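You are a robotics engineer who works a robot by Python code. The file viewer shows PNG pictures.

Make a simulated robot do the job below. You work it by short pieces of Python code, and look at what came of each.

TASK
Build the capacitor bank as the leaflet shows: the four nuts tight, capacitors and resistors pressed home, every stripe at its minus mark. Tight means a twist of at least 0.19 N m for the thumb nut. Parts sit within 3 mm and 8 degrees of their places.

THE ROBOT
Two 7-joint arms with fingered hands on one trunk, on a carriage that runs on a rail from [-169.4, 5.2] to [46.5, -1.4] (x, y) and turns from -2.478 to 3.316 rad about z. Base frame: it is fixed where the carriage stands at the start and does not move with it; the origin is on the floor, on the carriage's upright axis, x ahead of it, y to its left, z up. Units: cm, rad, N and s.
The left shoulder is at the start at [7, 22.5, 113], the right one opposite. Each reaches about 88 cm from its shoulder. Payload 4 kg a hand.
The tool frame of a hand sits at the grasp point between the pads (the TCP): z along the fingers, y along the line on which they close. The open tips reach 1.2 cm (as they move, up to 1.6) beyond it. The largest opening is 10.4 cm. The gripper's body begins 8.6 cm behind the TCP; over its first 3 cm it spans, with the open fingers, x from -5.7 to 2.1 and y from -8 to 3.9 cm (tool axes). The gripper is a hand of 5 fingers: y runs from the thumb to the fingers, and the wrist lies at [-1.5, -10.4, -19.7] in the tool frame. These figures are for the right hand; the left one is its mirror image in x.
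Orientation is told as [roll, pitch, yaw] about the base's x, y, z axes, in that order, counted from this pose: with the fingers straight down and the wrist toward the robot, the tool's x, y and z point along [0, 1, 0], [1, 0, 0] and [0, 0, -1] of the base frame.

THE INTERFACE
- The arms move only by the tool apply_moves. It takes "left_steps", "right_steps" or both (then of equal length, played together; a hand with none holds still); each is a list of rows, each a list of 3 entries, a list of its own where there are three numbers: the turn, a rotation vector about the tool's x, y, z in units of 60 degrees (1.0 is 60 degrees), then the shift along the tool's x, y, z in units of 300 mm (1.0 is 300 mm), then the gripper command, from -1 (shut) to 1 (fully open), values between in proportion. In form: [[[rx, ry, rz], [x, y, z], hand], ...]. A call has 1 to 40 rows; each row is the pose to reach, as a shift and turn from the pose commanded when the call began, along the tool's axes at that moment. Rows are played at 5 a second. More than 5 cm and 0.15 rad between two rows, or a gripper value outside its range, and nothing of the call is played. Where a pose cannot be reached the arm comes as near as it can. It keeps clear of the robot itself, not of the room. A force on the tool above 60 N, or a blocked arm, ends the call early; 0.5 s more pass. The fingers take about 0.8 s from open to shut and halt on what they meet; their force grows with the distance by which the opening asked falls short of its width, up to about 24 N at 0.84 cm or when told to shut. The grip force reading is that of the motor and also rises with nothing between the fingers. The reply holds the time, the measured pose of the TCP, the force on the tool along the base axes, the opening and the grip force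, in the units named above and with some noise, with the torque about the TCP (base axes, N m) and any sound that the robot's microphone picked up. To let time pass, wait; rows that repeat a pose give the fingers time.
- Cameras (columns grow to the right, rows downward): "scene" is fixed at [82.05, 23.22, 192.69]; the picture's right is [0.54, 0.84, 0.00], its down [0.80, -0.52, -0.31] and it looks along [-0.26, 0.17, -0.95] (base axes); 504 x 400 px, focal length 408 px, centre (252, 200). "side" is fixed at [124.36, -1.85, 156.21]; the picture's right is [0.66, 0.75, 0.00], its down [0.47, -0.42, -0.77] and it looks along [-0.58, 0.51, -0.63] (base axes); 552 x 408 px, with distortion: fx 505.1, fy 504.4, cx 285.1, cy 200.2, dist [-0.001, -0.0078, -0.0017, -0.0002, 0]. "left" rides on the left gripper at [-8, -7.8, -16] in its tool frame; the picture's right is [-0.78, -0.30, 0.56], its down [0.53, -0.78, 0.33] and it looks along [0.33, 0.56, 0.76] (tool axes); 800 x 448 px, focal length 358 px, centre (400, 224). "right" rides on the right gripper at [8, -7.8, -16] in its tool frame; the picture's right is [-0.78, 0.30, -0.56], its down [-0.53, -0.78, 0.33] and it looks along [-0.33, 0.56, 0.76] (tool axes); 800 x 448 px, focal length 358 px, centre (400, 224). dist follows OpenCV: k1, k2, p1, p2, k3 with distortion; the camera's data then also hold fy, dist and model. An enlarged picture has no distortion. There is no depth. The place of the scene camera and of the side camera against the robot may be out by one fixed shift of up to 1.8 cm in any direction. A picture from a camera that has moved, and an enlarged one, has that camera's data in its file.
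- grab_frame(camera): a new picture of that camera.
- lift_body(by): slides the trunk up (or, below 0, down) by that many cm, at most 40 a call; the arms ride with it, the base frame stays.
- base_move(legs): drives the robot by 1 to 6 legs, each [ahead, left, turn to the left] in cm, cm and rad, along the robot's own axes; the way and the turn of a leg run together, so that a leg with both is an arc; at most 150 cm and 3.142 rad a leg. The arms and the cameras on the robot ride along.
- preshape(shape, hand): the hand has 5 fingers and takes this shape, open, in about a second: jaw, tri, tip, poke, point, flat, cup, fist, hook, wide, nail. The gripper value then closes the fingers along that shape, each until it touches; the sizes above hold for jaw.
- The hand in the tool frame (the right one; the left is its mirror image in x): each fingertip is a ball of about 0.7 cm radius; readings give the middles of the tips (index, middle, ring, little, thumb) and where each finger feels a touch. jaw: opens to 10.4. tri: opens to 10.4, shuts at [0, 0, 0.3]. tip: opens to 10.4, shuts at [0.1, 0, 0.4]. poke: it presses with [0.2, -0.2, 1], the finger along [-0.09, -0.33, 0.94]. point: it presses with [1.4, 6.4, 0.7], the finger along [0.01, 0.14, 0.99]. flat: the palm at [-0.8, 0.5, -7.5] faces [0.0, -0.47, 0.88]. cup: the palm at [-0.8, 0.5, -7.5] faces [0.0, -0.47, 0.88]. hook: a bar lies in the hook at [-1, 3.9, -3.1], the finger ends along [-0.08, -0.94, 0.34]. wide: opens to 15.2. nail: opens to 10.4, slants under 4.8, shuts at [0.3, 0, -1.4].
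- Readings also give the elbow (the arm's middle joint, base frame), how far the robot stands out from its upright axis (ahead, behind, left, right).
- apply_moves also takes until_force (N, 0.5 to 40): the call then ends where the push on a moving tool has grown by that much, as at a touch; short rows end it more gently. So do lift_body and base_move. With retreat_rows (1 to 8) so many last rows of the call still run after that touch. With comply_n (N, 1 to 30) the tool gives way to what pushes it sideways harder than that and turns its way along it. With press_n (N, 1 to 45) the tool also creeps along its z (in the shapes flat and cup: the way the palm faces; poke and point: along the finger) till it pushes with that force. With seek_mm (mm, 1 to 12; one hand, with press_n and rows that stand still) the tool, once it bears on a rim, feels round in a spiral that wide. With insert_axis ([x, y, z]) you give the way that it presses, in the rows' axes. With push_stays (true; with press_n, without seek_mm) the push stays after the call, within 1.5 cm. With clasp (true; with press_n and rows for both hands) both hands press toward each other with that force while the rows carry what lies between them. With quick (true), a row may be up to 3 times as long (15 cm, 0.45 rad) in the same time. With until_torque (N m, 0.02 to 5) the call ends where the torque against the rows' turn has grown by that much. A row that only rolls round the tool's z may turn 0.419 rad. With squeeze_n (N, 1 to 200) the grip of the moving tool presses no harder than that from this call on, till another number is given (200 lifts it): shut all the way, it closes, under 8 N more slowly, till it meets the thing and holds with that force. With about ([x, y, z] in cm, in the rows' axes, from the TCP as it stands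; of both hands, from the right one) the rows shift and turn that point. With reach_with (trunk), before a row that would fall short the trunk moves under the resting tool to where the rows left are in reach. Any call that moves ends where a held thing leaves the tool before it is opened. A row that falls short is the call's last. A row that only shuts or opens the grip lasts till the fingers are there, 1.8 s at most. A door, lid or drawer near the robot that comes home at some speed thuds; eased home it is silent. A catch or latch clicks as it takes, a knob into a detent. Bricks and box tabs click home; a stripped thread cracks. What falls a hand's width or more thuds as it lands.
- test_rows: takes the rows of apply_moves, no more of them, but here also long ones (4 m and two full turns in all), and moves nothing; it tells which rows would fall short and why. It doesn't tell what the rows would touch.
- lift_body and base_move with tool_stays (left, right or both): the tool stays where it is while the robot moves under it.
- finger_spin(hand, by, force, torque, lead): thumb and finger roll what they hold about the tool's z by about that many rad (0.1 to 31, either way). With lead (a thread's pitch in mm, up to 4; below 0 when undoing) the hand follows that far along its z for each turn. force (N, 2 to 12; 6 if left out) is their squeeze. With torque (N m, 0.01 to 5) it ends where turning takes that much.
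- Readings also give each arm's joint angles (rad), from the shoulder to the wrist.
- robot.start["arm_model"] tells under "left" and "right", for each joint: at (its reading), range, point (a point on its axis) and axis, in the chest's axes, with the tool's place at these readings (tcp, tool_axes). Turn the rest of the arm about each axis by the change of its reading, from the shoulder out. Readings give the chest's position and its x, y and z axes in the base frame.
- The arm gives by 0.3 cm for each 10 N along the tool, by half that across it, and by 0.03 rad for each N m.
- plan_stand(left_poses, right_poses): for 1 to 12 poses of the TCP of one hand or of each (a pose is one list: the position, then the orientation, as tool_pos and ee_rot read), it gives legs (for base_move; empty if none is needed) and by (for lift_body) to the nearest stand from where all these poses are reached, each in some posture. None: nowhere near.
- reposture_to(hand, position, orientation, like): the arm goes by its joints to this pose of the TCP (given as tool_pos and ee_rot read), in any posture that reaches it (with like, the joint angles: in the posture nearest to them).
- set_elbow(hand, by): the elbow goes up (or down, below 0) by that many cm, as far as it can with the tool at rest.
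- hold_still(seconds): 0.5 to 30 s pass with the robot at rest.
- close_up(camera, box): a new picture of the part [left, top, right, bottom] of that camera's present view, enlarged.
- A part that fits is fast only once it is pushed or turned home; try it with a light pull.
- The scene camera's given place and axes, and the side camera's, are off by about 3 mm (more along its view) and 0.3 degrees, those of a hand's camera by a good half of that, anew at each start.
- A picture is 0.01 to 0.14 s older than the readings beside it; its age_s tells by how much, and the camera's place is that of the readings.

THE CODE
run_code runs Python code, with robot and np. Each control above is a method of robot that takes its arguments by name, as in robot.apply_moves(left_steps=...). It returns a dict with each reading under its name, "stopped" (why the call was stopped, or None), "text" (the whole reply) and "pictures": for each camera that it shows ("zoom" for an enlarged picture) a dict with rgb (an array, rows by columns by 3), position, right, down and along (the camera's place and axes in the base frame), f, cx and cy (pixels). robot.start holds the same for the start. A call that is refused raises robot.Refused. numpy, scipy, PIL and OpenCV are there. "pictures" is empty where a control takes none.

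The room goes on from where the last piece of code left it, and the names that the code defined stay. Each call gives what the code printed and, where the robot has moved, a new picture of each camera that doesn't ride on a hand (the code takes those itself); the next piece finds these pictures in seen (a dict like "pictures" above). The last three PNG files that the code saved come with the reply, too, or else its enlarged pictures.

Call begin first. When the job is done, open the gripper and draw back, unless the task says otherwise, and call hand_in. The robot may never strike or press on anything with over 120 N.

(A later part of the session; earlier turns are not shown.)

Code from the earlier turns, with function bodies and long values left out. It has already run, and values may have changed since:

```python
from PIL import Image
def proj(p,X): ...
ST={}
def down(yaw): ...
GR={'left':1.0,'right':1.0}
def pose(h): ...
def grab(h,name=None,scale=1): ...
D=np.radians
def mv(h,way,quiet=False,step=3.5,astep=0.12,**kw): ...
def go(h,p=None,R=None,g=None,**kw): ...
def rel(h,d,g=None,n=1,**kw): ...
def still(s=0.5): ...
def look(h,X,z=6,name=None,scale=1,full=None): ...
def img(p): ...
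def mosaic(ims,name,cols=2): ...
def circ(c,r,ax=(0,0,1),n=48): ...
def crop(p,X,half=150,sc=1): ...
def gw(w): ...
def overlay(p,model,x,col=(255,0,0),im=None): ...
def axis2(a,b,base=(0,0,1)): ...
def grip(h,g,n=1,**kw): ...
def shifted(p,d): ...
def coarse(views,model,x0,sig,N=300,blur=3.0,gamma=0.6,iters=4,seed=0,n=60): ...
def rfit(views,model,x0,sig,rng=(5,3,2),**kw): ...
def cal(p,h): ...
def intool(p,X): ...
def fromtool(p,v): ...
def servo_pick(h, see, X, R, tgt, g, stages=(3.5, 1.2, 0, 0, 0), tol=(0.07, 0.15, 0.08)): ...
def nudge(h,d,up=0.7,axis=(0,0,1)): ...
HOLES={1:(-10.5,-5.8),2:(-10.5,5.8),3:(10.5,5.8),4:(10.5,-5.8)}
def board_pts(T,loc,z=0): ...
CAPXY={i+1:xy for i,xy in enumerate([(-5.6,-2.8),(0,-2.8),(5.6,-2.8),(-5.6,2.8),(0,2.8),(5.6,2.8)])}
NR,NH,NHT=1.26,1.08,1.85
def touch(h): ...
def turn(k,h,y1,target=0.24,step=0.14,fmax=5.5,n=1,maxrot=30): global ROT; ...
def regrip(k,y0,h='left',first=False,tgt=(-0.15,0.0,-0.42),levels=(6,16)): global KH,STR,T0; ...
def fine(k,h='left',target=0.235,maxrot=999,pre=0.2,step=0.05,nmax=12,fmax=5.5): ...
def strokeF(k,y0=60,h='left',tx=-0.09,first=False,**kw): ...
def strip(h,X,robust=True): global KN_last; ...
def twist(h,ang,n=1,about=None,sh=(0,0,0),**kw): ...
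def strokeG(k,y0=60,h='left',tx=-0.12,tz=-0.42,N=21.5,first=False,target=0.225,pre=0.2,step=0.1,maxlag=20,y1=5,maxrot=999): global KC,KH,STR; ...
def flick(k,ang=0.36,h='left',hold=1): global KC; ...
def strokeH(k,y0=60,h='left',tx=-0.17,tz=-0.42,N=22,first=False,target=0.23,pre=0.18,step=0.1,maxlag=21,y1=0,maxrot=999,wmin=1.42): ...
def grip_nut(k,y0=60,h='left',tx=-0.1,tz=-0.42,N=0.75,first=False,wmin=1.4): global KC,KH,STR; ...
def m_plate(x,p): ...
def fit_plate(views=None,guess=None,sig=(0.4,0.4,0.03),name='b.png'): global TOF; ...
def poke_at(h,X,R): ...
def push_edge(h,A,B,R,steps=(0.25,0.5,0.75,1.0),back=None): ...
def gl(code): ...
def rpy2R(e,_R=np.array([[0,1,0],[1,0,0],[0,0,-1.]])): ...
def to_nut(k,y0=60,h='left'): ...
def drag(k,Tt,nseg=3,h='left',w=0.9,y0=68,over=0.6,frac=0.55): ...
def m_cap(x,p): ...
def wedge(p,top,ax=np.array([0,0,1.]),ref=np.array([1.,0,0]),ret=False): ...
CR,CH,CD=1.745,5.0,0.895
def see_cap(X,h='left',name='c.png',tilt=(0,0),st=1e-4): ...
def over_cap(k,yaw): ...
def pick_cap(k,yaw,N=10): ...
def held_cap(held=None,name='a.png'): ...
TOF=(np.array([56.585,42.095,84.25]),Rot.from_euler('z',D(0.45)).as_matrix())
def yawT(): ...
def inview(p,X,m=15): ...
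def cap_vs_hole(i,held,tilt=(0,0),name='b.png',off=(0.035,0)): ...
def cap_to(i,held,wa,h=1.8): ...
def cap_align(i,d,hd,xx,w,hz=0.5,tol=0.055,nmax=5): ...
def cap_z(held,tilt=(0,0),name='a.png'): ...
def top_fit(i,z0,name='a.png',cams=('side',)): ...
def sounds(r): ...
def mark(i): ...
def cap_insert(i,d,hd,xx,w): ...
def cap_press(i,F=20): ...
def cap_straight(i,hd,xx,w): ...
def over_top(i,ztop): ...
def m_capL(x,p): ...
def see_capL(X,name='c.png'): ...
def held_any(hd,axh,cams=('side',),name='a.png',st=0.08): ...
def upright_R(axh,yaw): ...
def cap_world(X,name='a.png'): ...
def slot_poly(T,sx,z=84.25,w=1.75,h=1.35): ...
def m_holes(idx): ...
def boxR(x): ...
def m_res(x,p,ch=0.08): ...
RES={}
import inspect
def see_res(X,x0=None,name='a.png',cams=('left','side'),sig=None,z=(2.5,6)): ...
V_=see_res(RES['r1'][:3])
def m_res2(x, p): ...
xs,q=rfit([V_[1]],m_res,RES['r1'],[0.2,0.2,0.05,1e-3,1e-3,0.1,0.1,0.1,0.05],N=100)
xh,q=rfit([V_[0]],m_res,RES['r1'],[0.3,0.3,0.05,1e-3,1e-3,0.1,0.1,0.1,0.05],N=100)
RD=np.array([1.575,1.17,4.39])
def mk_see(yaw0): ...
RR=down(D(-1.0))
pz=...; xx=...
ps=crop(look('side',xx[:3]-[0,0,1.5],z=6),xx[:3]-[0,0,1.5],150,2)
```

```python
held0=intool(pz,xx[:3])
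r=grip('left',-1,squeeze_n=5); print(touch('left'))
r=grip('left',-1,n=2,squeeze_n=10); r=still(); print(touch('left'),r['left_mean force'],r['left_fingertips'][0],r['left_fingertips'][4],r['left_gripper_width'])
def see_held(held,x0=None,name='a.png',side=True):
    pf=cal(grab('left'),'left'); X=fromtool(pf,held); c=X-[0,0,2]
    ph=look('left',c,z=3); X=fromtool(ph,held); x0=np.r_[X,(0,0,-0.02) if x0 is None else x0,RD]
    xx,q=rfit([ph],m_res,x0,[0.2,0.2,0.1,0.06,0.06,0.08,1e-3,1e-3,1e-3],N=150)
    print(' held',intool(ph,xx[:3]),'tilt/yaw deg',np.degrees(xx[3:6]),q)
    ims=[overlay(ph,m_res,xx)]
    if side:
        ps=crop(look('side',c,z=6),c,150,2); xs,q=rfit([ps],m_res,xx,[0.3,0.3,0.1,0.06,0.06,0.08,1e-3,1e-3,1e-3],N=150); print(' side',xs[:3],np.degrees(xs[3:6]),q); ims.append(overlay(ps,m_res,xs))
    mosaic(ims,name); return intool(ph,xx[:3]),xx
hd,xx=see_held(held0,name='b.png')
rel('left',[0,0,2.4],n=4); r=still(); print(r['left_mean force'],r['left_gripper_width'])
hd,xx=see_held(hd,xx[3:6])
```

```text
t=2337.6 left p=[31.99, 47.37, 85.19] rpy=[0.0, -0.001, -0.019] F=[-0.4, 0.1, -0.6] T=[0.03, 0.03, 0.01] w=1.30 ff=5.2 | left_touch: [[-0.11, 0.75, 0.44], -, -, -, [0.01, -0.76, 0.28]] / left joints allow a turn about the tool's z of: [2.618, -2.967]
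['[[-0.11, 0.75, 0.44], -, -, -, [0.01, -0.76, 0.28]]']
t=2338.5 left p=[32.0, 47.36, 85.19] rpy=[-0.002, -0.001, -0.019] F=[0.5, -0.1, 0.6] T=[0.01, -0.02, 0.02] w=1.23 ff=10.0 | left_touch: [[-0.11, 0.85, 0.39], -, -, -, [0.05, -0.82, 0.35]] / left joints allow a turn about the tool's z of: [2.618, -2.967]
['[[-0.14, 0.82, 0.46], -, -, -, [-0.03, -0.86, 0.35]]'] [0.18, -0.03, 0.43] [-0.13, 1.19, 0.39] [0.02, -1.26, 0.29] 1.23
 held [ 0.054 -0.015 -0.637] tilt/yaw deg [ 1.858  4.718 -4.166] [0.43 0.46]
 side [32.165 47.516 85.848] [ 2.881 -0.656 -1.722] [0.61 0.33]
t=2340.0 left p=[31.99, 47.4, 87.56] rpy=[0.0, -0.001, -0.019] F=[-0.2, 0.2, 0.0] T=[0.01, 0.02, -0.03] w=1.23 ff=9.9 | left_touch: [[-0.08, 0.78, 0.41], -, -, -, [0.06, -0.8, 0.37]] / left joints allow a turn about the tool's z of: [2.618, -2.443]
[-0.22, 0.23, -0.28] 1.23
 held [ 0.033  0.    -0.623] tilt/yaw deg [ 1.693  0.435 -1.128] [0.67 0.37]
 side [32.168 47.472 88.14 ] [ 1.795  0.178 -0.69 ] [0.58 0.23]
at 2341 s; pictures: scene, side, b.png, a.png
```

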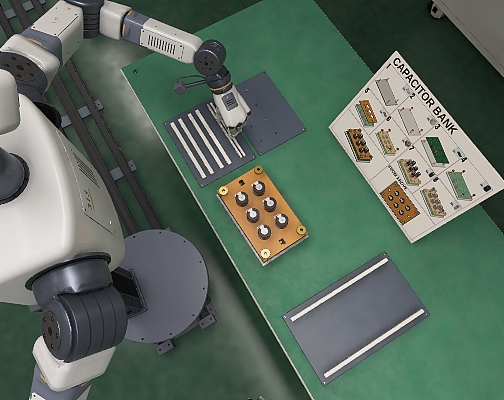

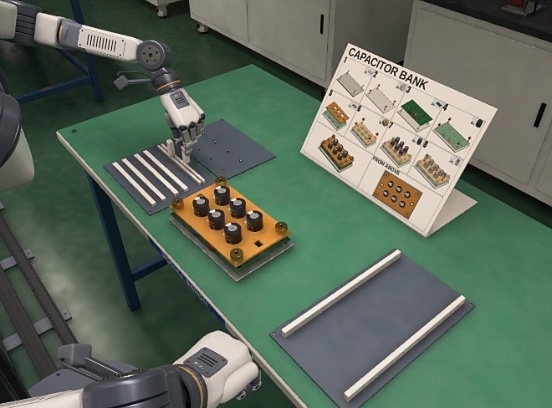

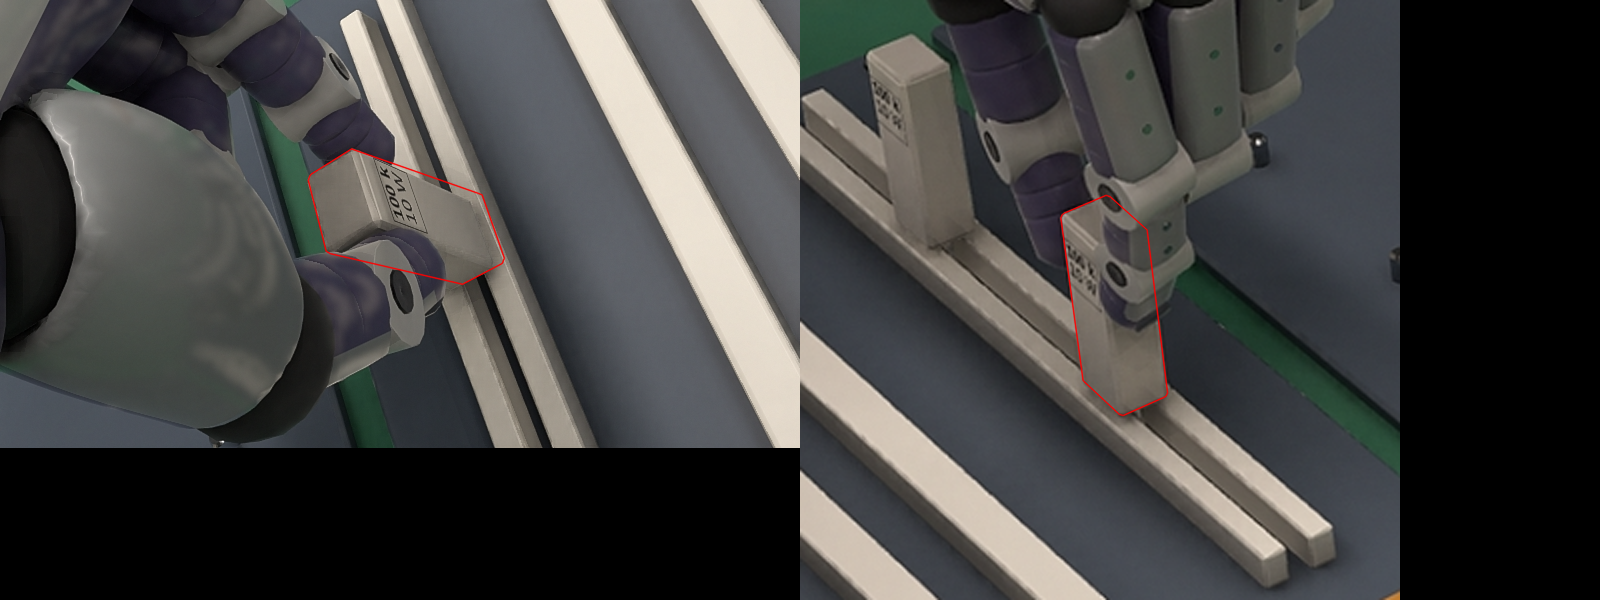

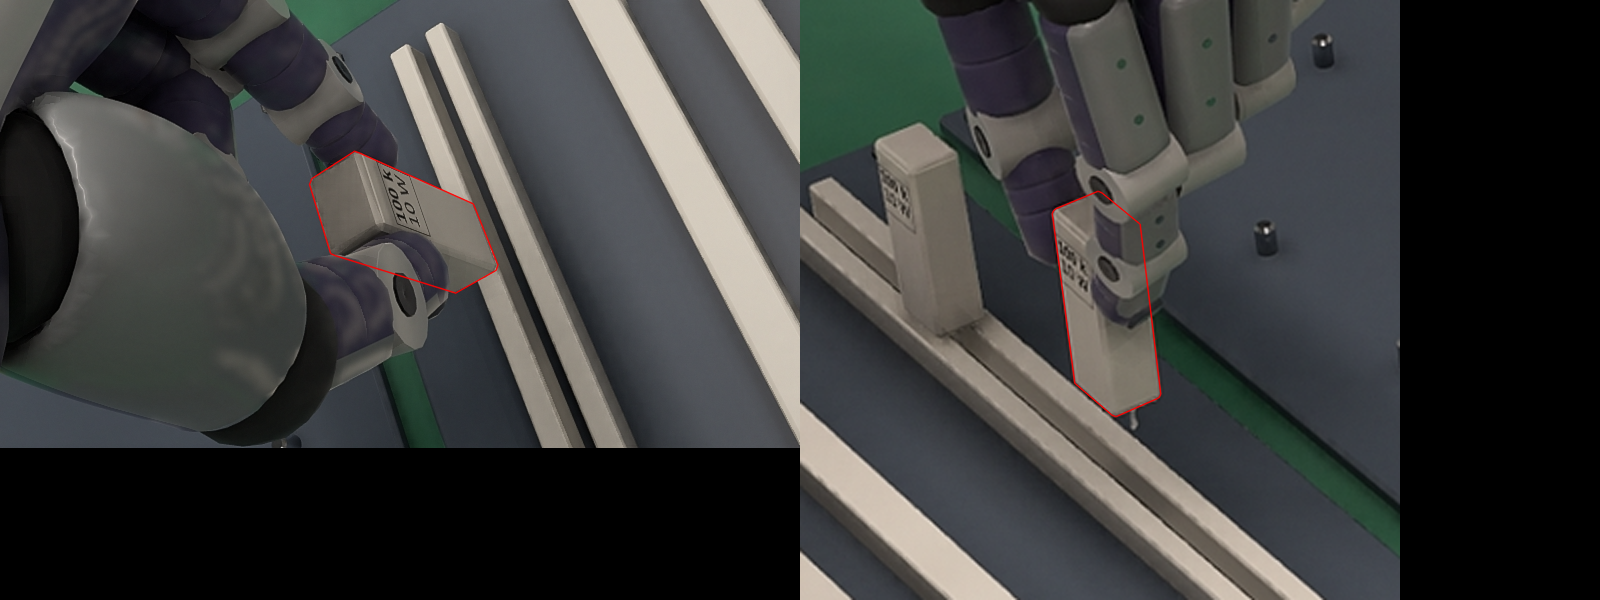

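```python
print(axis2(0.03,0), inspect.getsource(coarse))
def slotC(sx,off=0.0): return board_pts(TOF,(sx+off,0))[0]
p0,Rr=pose('left'); Rb=boxR(np.r_[0,0,0,D(1.75),D(0.3),D(-0.9)])
RT=TOF[1]@Rb.T@Rr
S=slotC(10.2); topT=S+[0,0,4.39+2.2]; pT=topT-RT@hd
mv('left',[(np.r_[p0[:2],94],Rr,GR['left']),(np.r_[pT[:2],94],RT,GR['left']),(np.r_[pT[:2],94],RT,GR['left']),(pT,RT,GR['left'],3)],step=2.5); still()
pf=cal(grab('left'),'left'); X=fromtool(pf,hd); c=S+[0,0,2.5]
V_=[look('left',c,z=2.5),crop(look('side',c,z=6),c,170,2)]
ms=lambda x,p:[proj(p,slot_poly(TOF,10.2))]
mosaic([overlay(p,m_res,np.r_[X,0,0,0.008,RD],im=overlay(p,ms,None,(255,255,0))) for p in V_],'a.png')
```

```text
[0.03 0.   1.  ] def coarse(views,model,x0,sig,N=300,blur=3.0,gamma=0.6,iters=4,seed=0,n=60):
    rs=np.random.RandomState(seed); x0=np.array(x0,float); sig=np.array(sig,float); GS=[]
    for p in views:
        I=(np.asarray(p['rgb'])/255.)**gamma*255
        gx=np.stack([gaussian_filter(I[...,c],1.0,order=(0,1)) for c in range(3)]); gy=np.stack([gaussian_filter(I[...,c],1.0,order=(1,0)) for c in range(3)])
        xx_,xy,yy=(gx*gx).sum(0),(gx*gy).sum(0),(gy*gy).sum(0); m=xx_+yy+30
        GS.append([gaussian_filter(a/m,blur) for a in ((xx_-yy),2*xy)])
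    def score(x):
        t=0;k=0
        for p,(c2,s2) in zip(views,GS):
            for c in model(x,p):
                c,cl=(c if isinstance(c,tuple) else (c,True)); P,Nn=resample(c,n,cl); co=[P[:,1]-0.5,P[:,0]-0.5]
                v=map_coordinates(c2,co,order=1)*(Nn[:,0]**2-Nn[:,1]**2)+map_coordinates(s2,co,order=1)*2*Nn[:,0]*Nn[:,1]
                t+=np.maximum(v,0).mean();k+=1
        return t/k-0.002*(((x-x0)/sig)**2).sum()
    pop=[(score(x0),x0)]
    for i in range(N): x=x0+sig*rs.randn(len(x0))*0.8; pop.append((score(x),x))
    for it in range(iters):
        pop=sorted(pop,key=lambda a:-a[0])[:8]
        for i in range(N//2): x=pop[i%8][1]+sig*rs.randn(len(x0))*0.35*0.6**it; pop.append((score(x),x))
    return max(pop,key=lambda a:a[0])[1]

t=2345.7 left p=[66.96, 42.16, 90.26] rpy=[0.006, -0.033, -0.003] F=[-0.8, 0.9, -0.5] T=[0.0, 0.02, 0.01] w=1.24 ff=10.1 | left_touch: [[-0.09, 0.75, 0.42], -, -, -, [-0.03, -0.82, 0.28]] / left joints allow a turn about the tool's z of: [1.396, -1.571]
at 2346 s; pictures: scene, side, a.png
```

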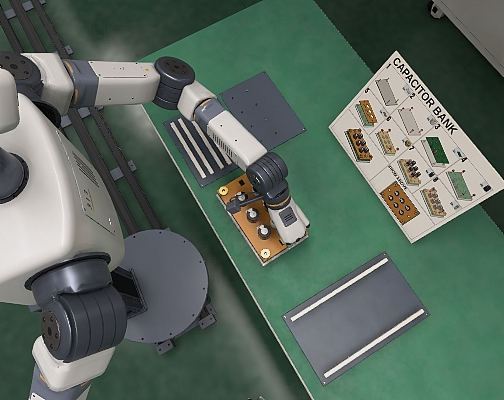

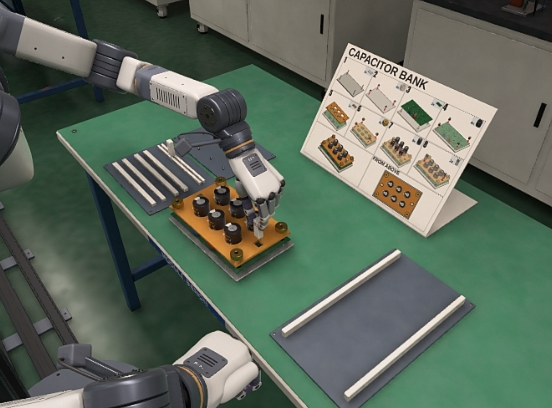

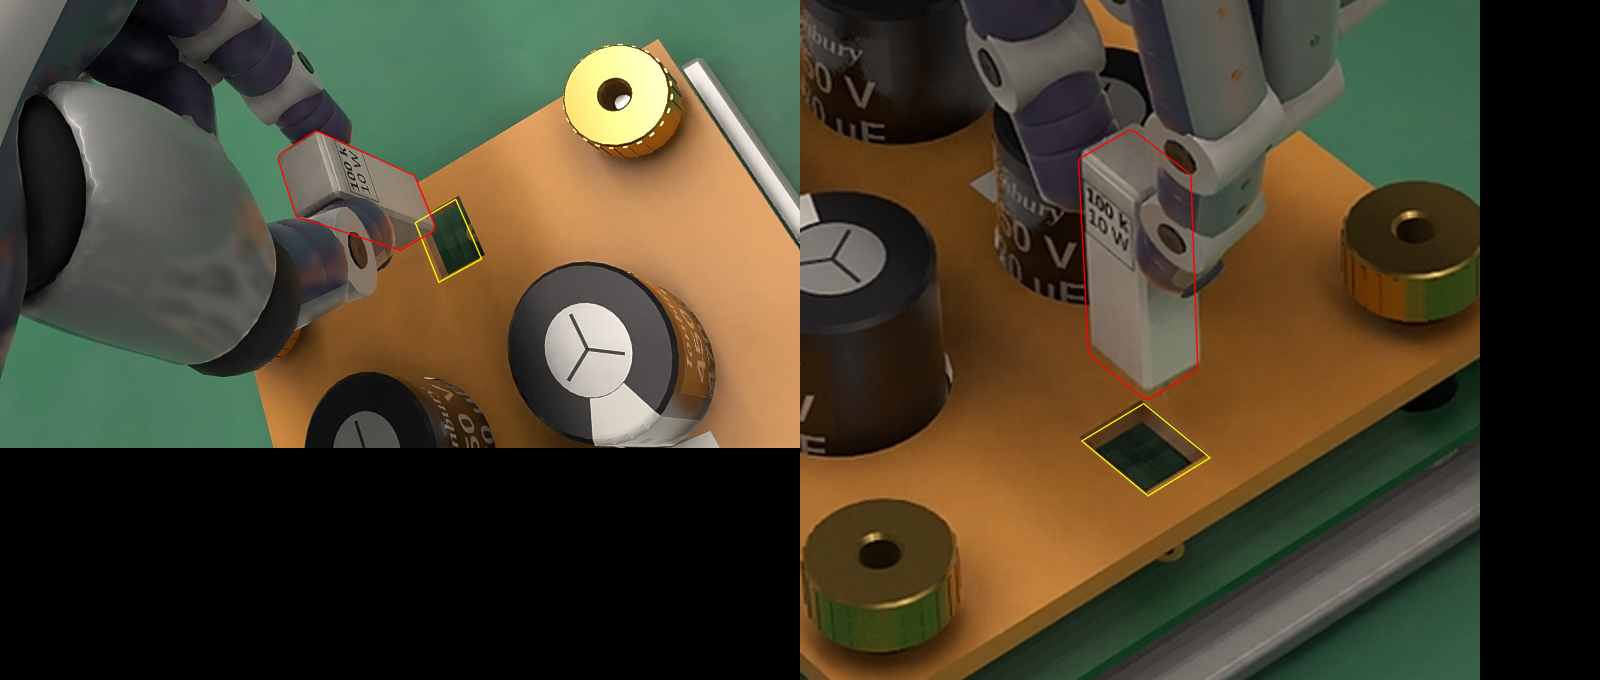

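```python
def m_marks(sx,useslot=True):
    def m(x,p):
        T=(np.r_[x[0],x[1],84.25],TOF[1]); o=[]
        if useslot: o+= [proj(p,slot_poly(T,sx))]*2
        for i in range(1,7):
            Xc=board_pts(TOF,np.array(CAPXY[i])+[0.06,0])[0]+[0,0,2.95]
            if i in ((1,4) if sx<0 else (3,)) and inview(p,Xc,60): o.append(proj(p,circ(board_pts(T,np.array(CAPXY[i])+[0.06,0])[0]+[0,0,2.95],CD,np.array([0,0,1.]))))
        k=1 if sx<0 else 4
        loc=np.array(HOLES[k])+[0.07,0]
        if inview(p,board_pts(TOF,loc)[0]+[0,0,1.8],40): o.append(proj(p,circ(board_pts(T,loc)[0]+[0,0,1.82],NR-0.08,np.array([0,0,1.]))))
        return o
    return m
def res_vs_slot(sx,held,ang=(0,0,0.008),name='b.png',off=0.035,cams=('left','side'),onlyslot=False):
    S=slotC(sx,off); pf=cal(grab('left'),'left'); X=fromtool(pf,held); c=(X+S)/2-[0,0,0.3]
    V=[look('left',c,z=2.4) if cm=='left' else crop(look(cm,c,z=6),c,190,2) for cm in cams]; X=fromtool(V[0],held); V2=[];sh=[]
    m=(lambda x,p:[proj(p,slot_poly((np.r_[x[0],x[1],84.25],TOF[1]),sx))]) if onlyslot else m_marks(sx)
    for p in V:
        xs,q=rfit([p],m,TOF[0][:2].copy(),[0.12,0.12],N=40); sh.append(np.r_[TOF[0][:2]-xs,0]); V2.append(shifted(p,sh[-1])); print(' marks',xs,q)
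    xx,q=rfit(V2,m_res,np.r_[X+sh[0],ang,RD],[0.1,0.1,0.12,0.025,0.025,0.04,1e-4,1e-4,1e-4],N=150)
    ax=axis2(*xx[3:5]); bot=xx[:3]-ax*RD[2]; held=intool(V[0],xx[:3]-sh[0])
    print(' top',xx[:3],'tilt,yaw',np.degrees(xx[3:6]),q,'bottom-slot',bot-S,'held',held)
    mosaic([overlay(p,m_res,xx,im=overlay(p,m,TOF[0][:2],(255,255,0))) for p in V2],name,2)
    return bot-S,held,xx
d,hd,xx=res_vs_slot(10.2,hd,name='a.png',onlyslot=True)
d,hd,xx=res_vs_slot(10.2,hd)
```

```text
marks [56.635 41.97 ] [0.86 0.08]
 marks [56.491 42.112] [0.92 0.1 ]
 top [67.004 42.145 90.91 ] tilt,yaw [-0.203  0.01   0.179] [0.57 0.37] bottom-slot [ 0.2   -0.031  2.27 ] held [ 0.047  0.015 -0.611]
 marks [56.63 41.97] [0.54 0.25]
 marks [56.492 42.111] [0.51 0.14]
 top [67.008 42.139 90.911] tilt,yaw [-0.192 -0.069 -0.088] [0.62 0.37] bottom-slot [ 0.203 -0.031  2.271] held [ 0.041  0.015 -0.613]
at 2346 s; pictures: a.png, b.png
```

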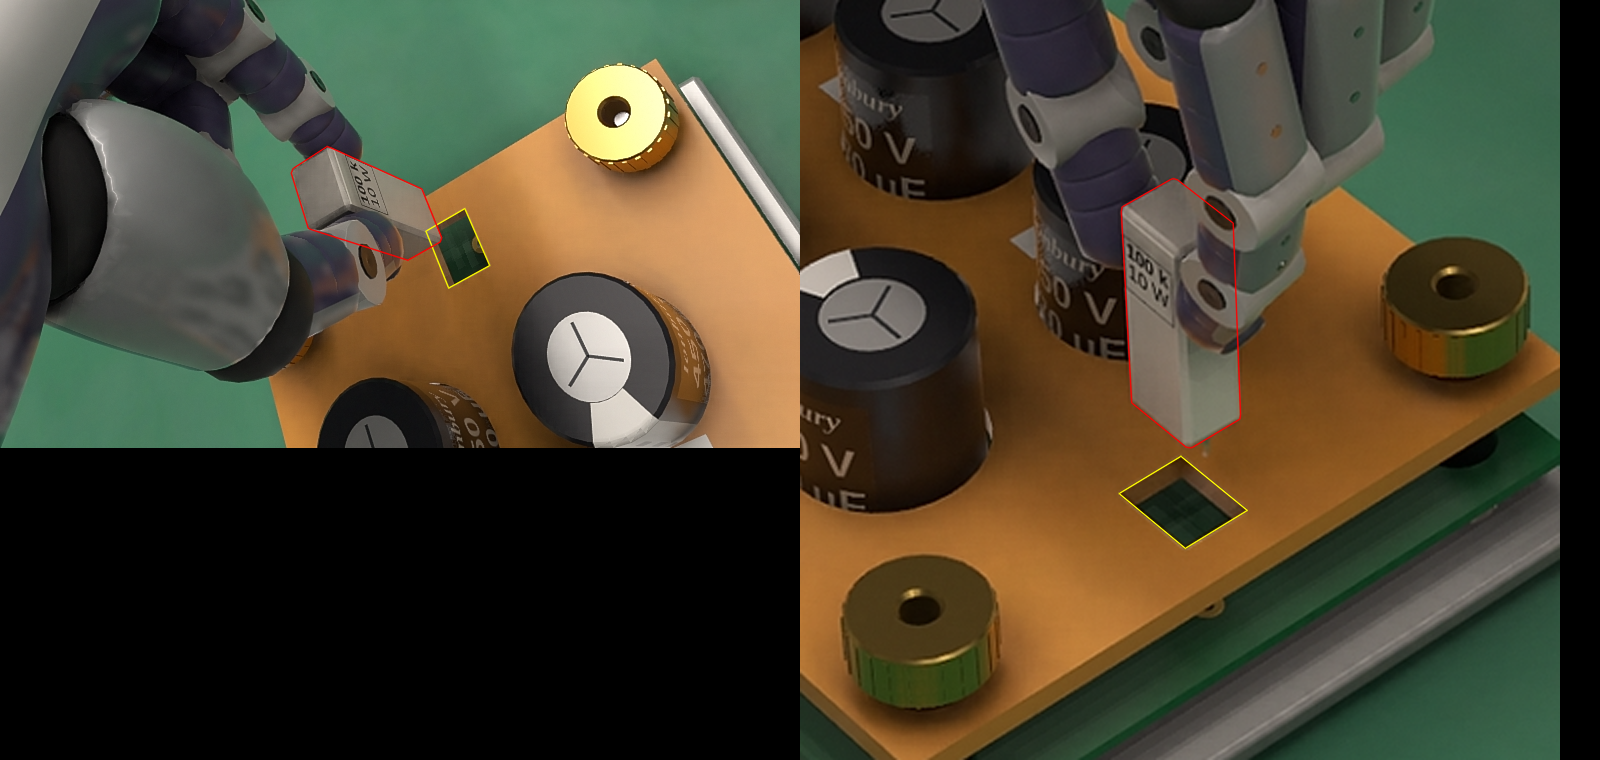

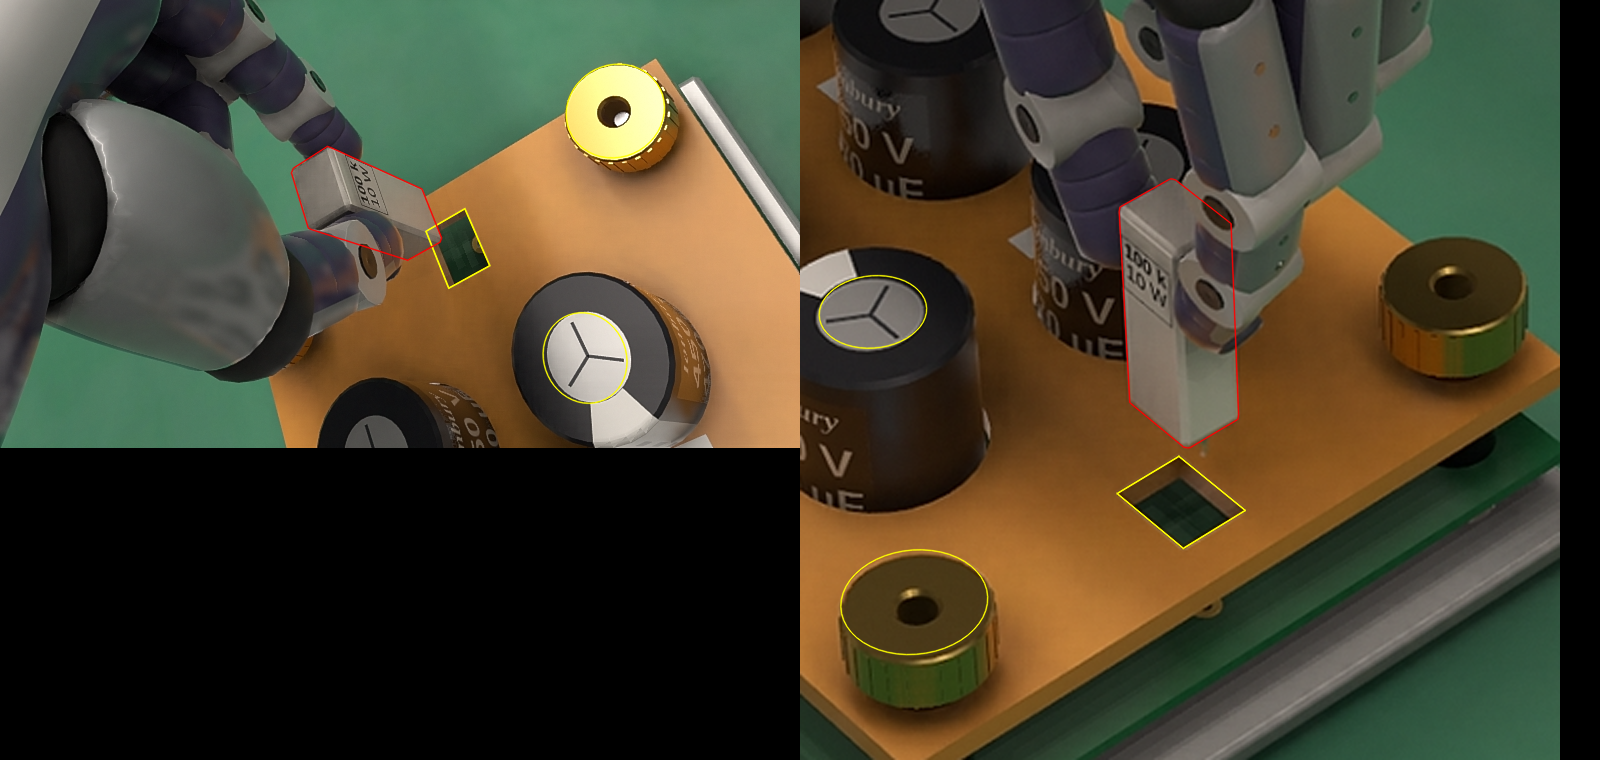

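```python
rel('left',[-d[0]*0.9,-d[1]*0.9,0],quiet=True); rel('left',[0,0,1.0-d[2]],n=2,quiet=True); still()
d,hd,xx=res_vs_slot(10.2,hd,xx[3:6],onlyslot=True)
for it in range(3):
    if np.hypot(*d[:2])<0.04: break
    nudge('left',[-d[0]*0.8,-d[1]*0.8,1.0-d[2]]); d,hd,xx=res_vs_slot(10.2,hd,xx[3:6],onlyslot=True)
```

```text
marks [56.582 42.004] [0.72 0.1 ]
 marks [56.49  42.113] [0.72 0.08]
 top [66.857 42.17  89.711] tilt,yaw [ 0.049  0.148 -0.191] [0.64 0.32] bottom-slot [ 0.033 -0.017  1.071] held [ 0.093  0.069 -0.512]
at 2348 s; pictures: scene, side, b.png
```

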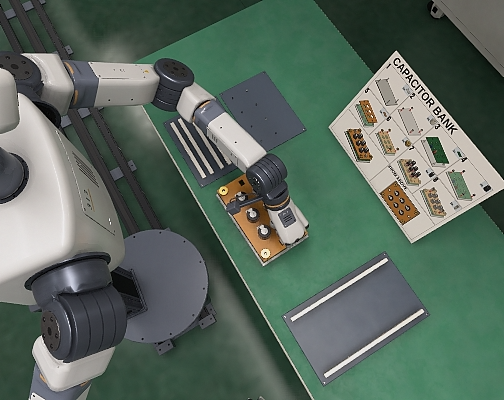

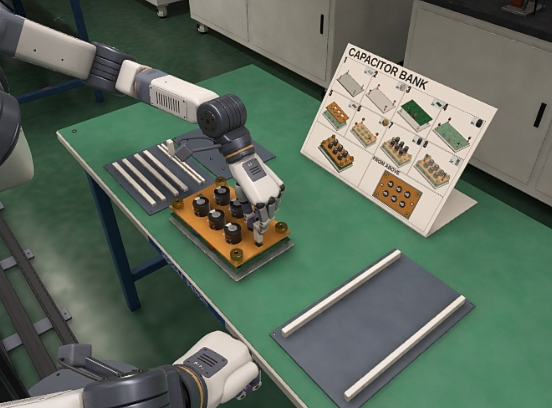

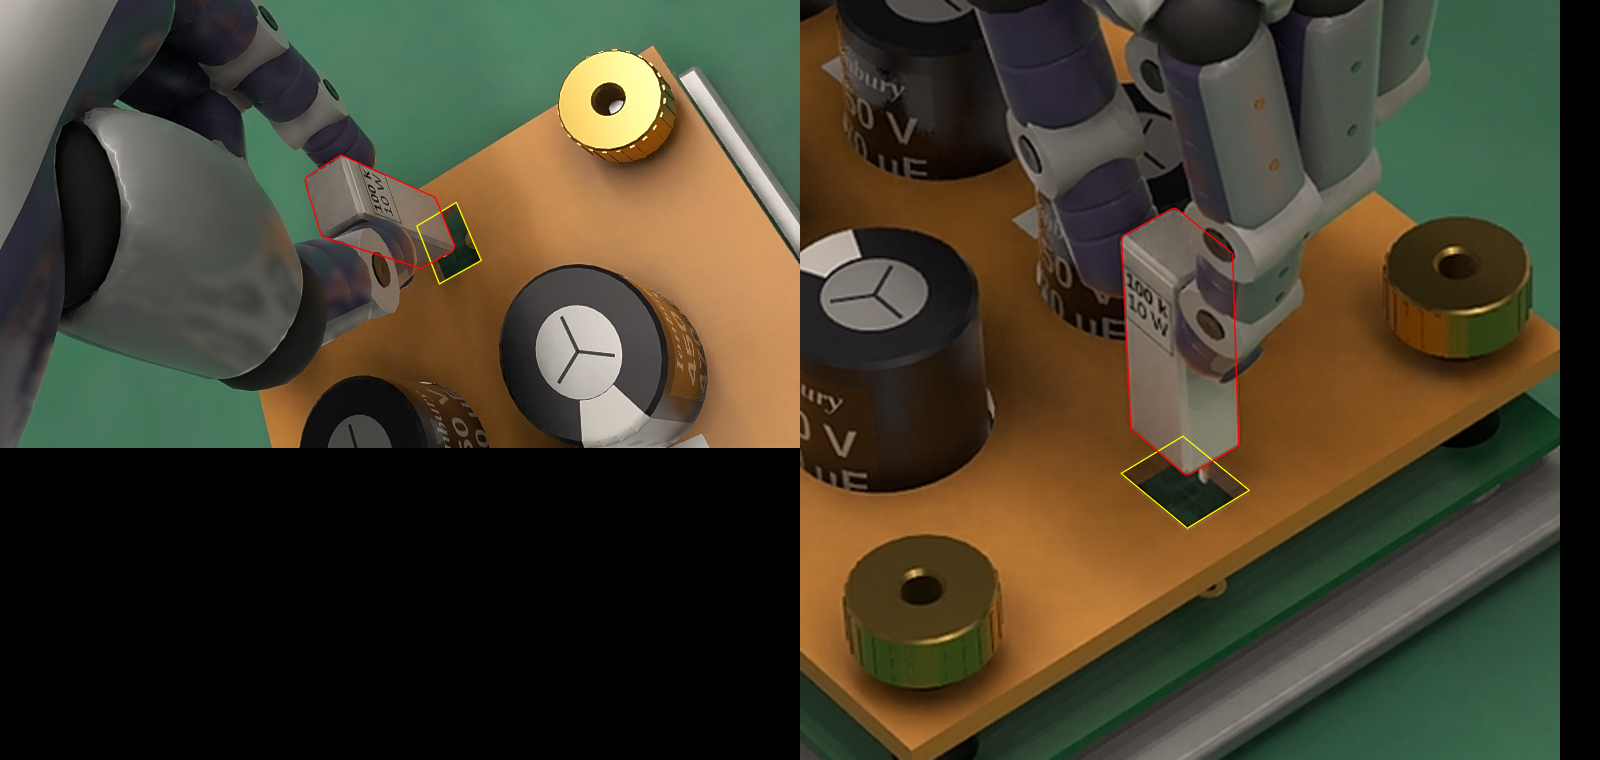

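```python
rel('left',[-0.05,0.02,0.3-d[2]],n=3,until_force=3,quiet=True); print(still()['left_mean force'])
d,hd,xx=res_vs_slot(10.2,hd,xx[3:6],off=0.0,name='a.png')
if np.abs(d[:2]).max()<0.06:
    r=rel('left',[-d[0]*0.5,-d[1]*0.5,-d[2]-0.7],n=8,until_force=3,quiet=True); print(still()['left_mean force'],sounds(r))
    d,hd,xx=res_vs_slot(10.2,hd,xx[3:6],off=0.0)
```

```text
[0.15, -0.04, -0.15]
 marks [56.506 42.123] [0.45 0.51]
 marks [56.492 42.11 ] [0.35 0.25]
 top [66.861 42.154 88.968] tilt,yaw [-0.086 -0.044 -0.679] [0.65 0.29] bottom-slot [ 0.082 -0.018  0.328] held [ 0.022 -0.016 -0.661]
at 2350 s; pictures: scene, side, a.png
```

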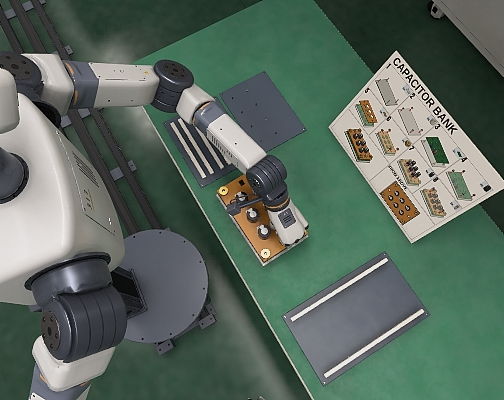

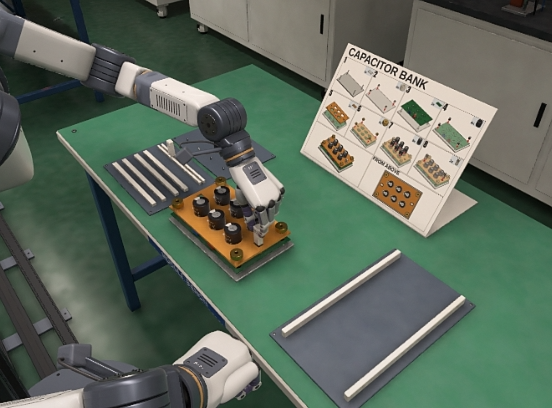

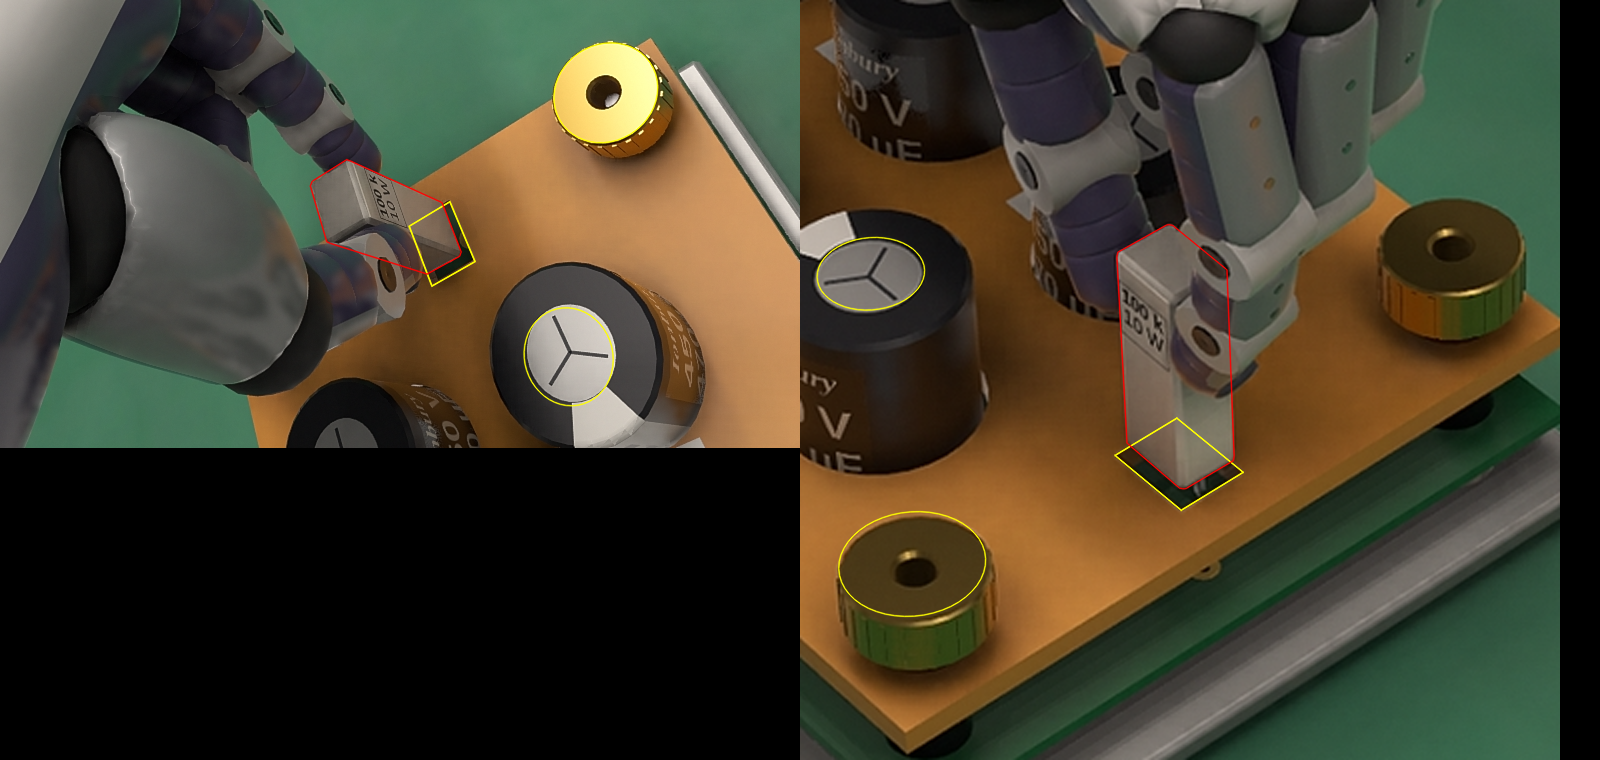

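```python
for it in range(3):
    nudge('left',[-d[0]*0.9,-d[1]*0.8,0.3-d[2]],up=0.5); d,hd,xx=res_vs_slot(10.2,hd,xx[3:6],off=0.0,name='a.png')
    if np.abs(d[:2]).max()<0.05: break
if np.abs(d[:2]).max()<0.06:
    r=rel('left',[-d[0]*0.5,-d[1]*0.5,-d[2]-0.7],n=8,until_force=3,quiet=True); print(still()['left_mean force'],sounds(r))
    d,hd,xx=res_vs_slot(10.2,hd,xx[3:6],off=0.0)
```

```text
marks [56.488 41.94 ] [0.44 0.46]
 marks [56.489 42.112] [0.34 0.2 ]
 top [66.653 42.124 88.952] tilt,yaw [-1.201  0.414  2.43 ] [0.59 0.35] bottom-slot [-0.04  -0.082  0.313] held [-0.031 -0.046 -0.619]
 marks [56.461 42.013] [0.45 0.49]
 marks [56.492 42.11 ] [0.36 0.23]
 top [66.75  42.254 88.936] tilt,yaw [-0.833  0.227  0.61 ] [0.64 0.3 ] bottom-slot [0.029 0.061 0.297] held [ 0.01  -0.028 -0.651]
 marks [56.463 42.017] [0.46 0.51]
 marks [56.489 42.113] [0.38 0.19]
 top [66.72  42.271 88.951] tilt,yaw [-0.905  0.216  0.558] [0.67 0.34] bottom-slot [0.004 0.079 0.312] held [ 0.01  -0.035 -0.656]
at 2355 s; pictures: scene, side, a.png
```

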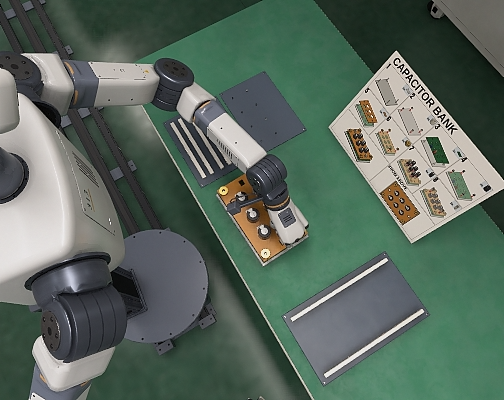

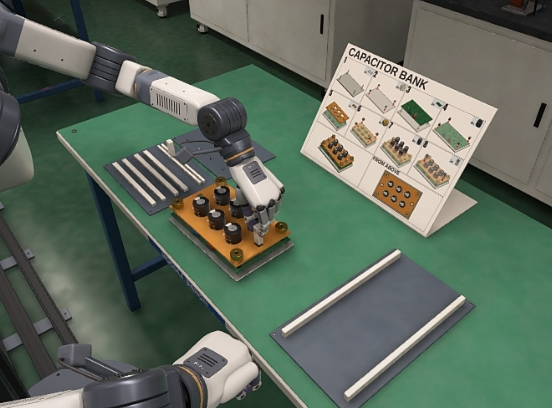

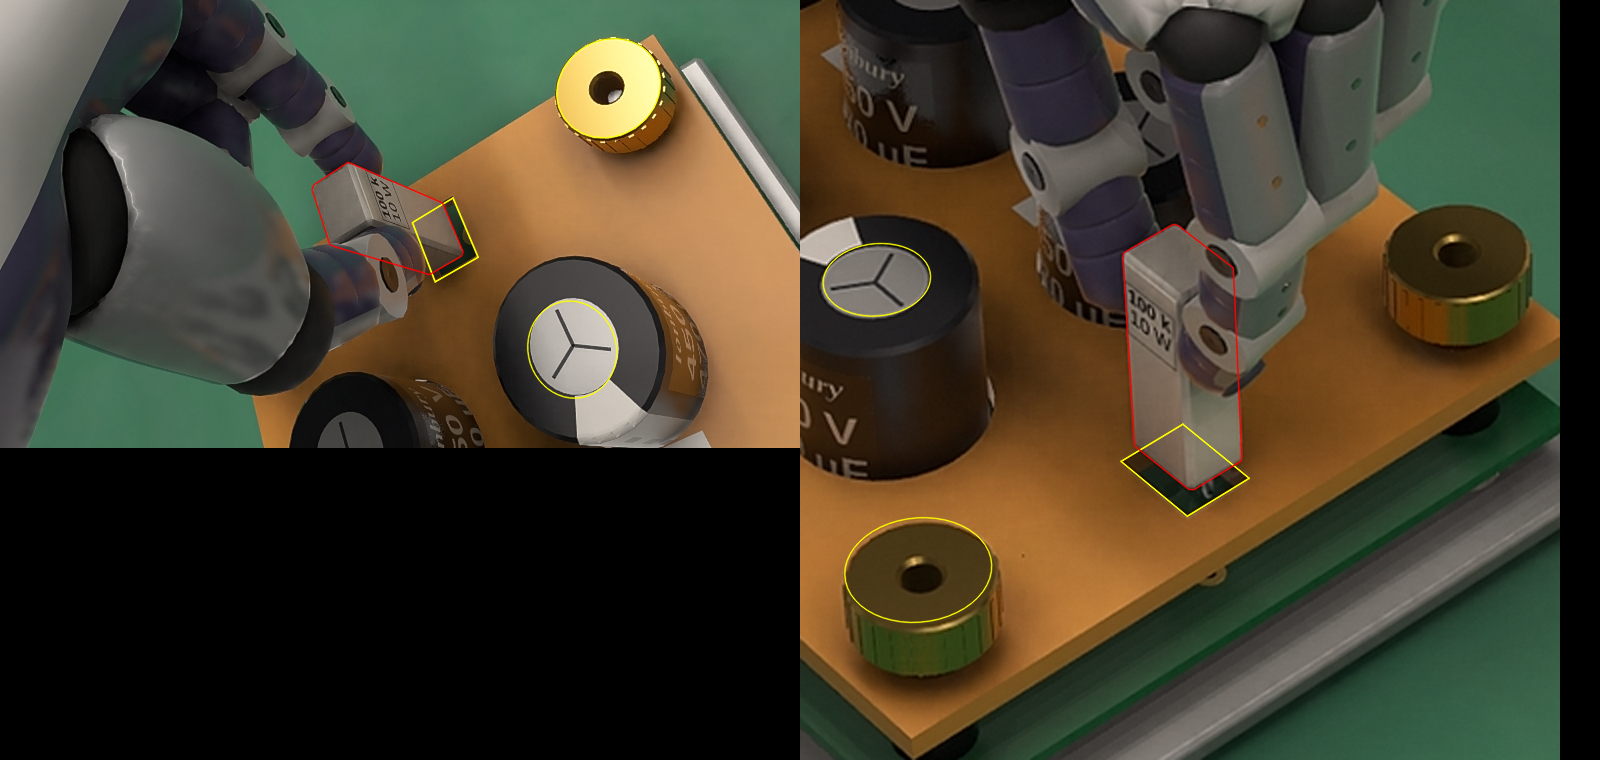

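```python
for it in range(3):
    rel('left',[-d[0]*0.8,-d[1]*0.9,-0.04],quiet=True); still(); d,hd,xx=res_vs_slot(10.2,hd,xx[3:6],off=0.0,name='a.png')
    if np.abs(d[:2]).max()<0.045: break
if np.abs(d[:2]).max()<0.06:
    r=rel('left',[-d[0]*0.5,-d[1]*0.5,-d[2]-0.7],n=8,until_force=3,quiet=True); print(still()['left_mean force'],sounds(r))
    d,hd,xx=res_vs_slot(10.2,hd,xx[3:6],off=0.0)
```

```text
marks [56.624 42.083] [0.42 0.56]
 marks [56.489 42.113] [0.38 0.19]
 top [66.662 42.196 88.936] tilt,yaw [-0.665  0.255  0.84 ] [0.65 0.31] bottom-slot [-0.071  0.001  0.296] held [ 0.047  0.017 -0.559]
 marks [56.44  41.872] [0.45 0.78]
 marks [56.499 42.065] [0.29 0.67]
 top [66.706 42.192 88.787] tilt,yaw [-0.835  0.116  0.647] [0.64 0.34] bottom-slot [-0.015  0.008  0.147] held [-0.007 -0.047 -0.693]
[-0.27, 0.28, -0.33] []
 marks [56.707 42.033] [0.39 0.85]
 marks [56.513 42.054] [0.36 0.48]
 top [66.807 42.155 88.062] tilt,yaw [-0.84   0.288  1.079] [0.46 0.43] bottom-slot [ 0.087 -0.042 -0.577] held [ 0.06   0.031 -0.539]
at 2359 s; pictures: scene, side, a.png, b.png
```

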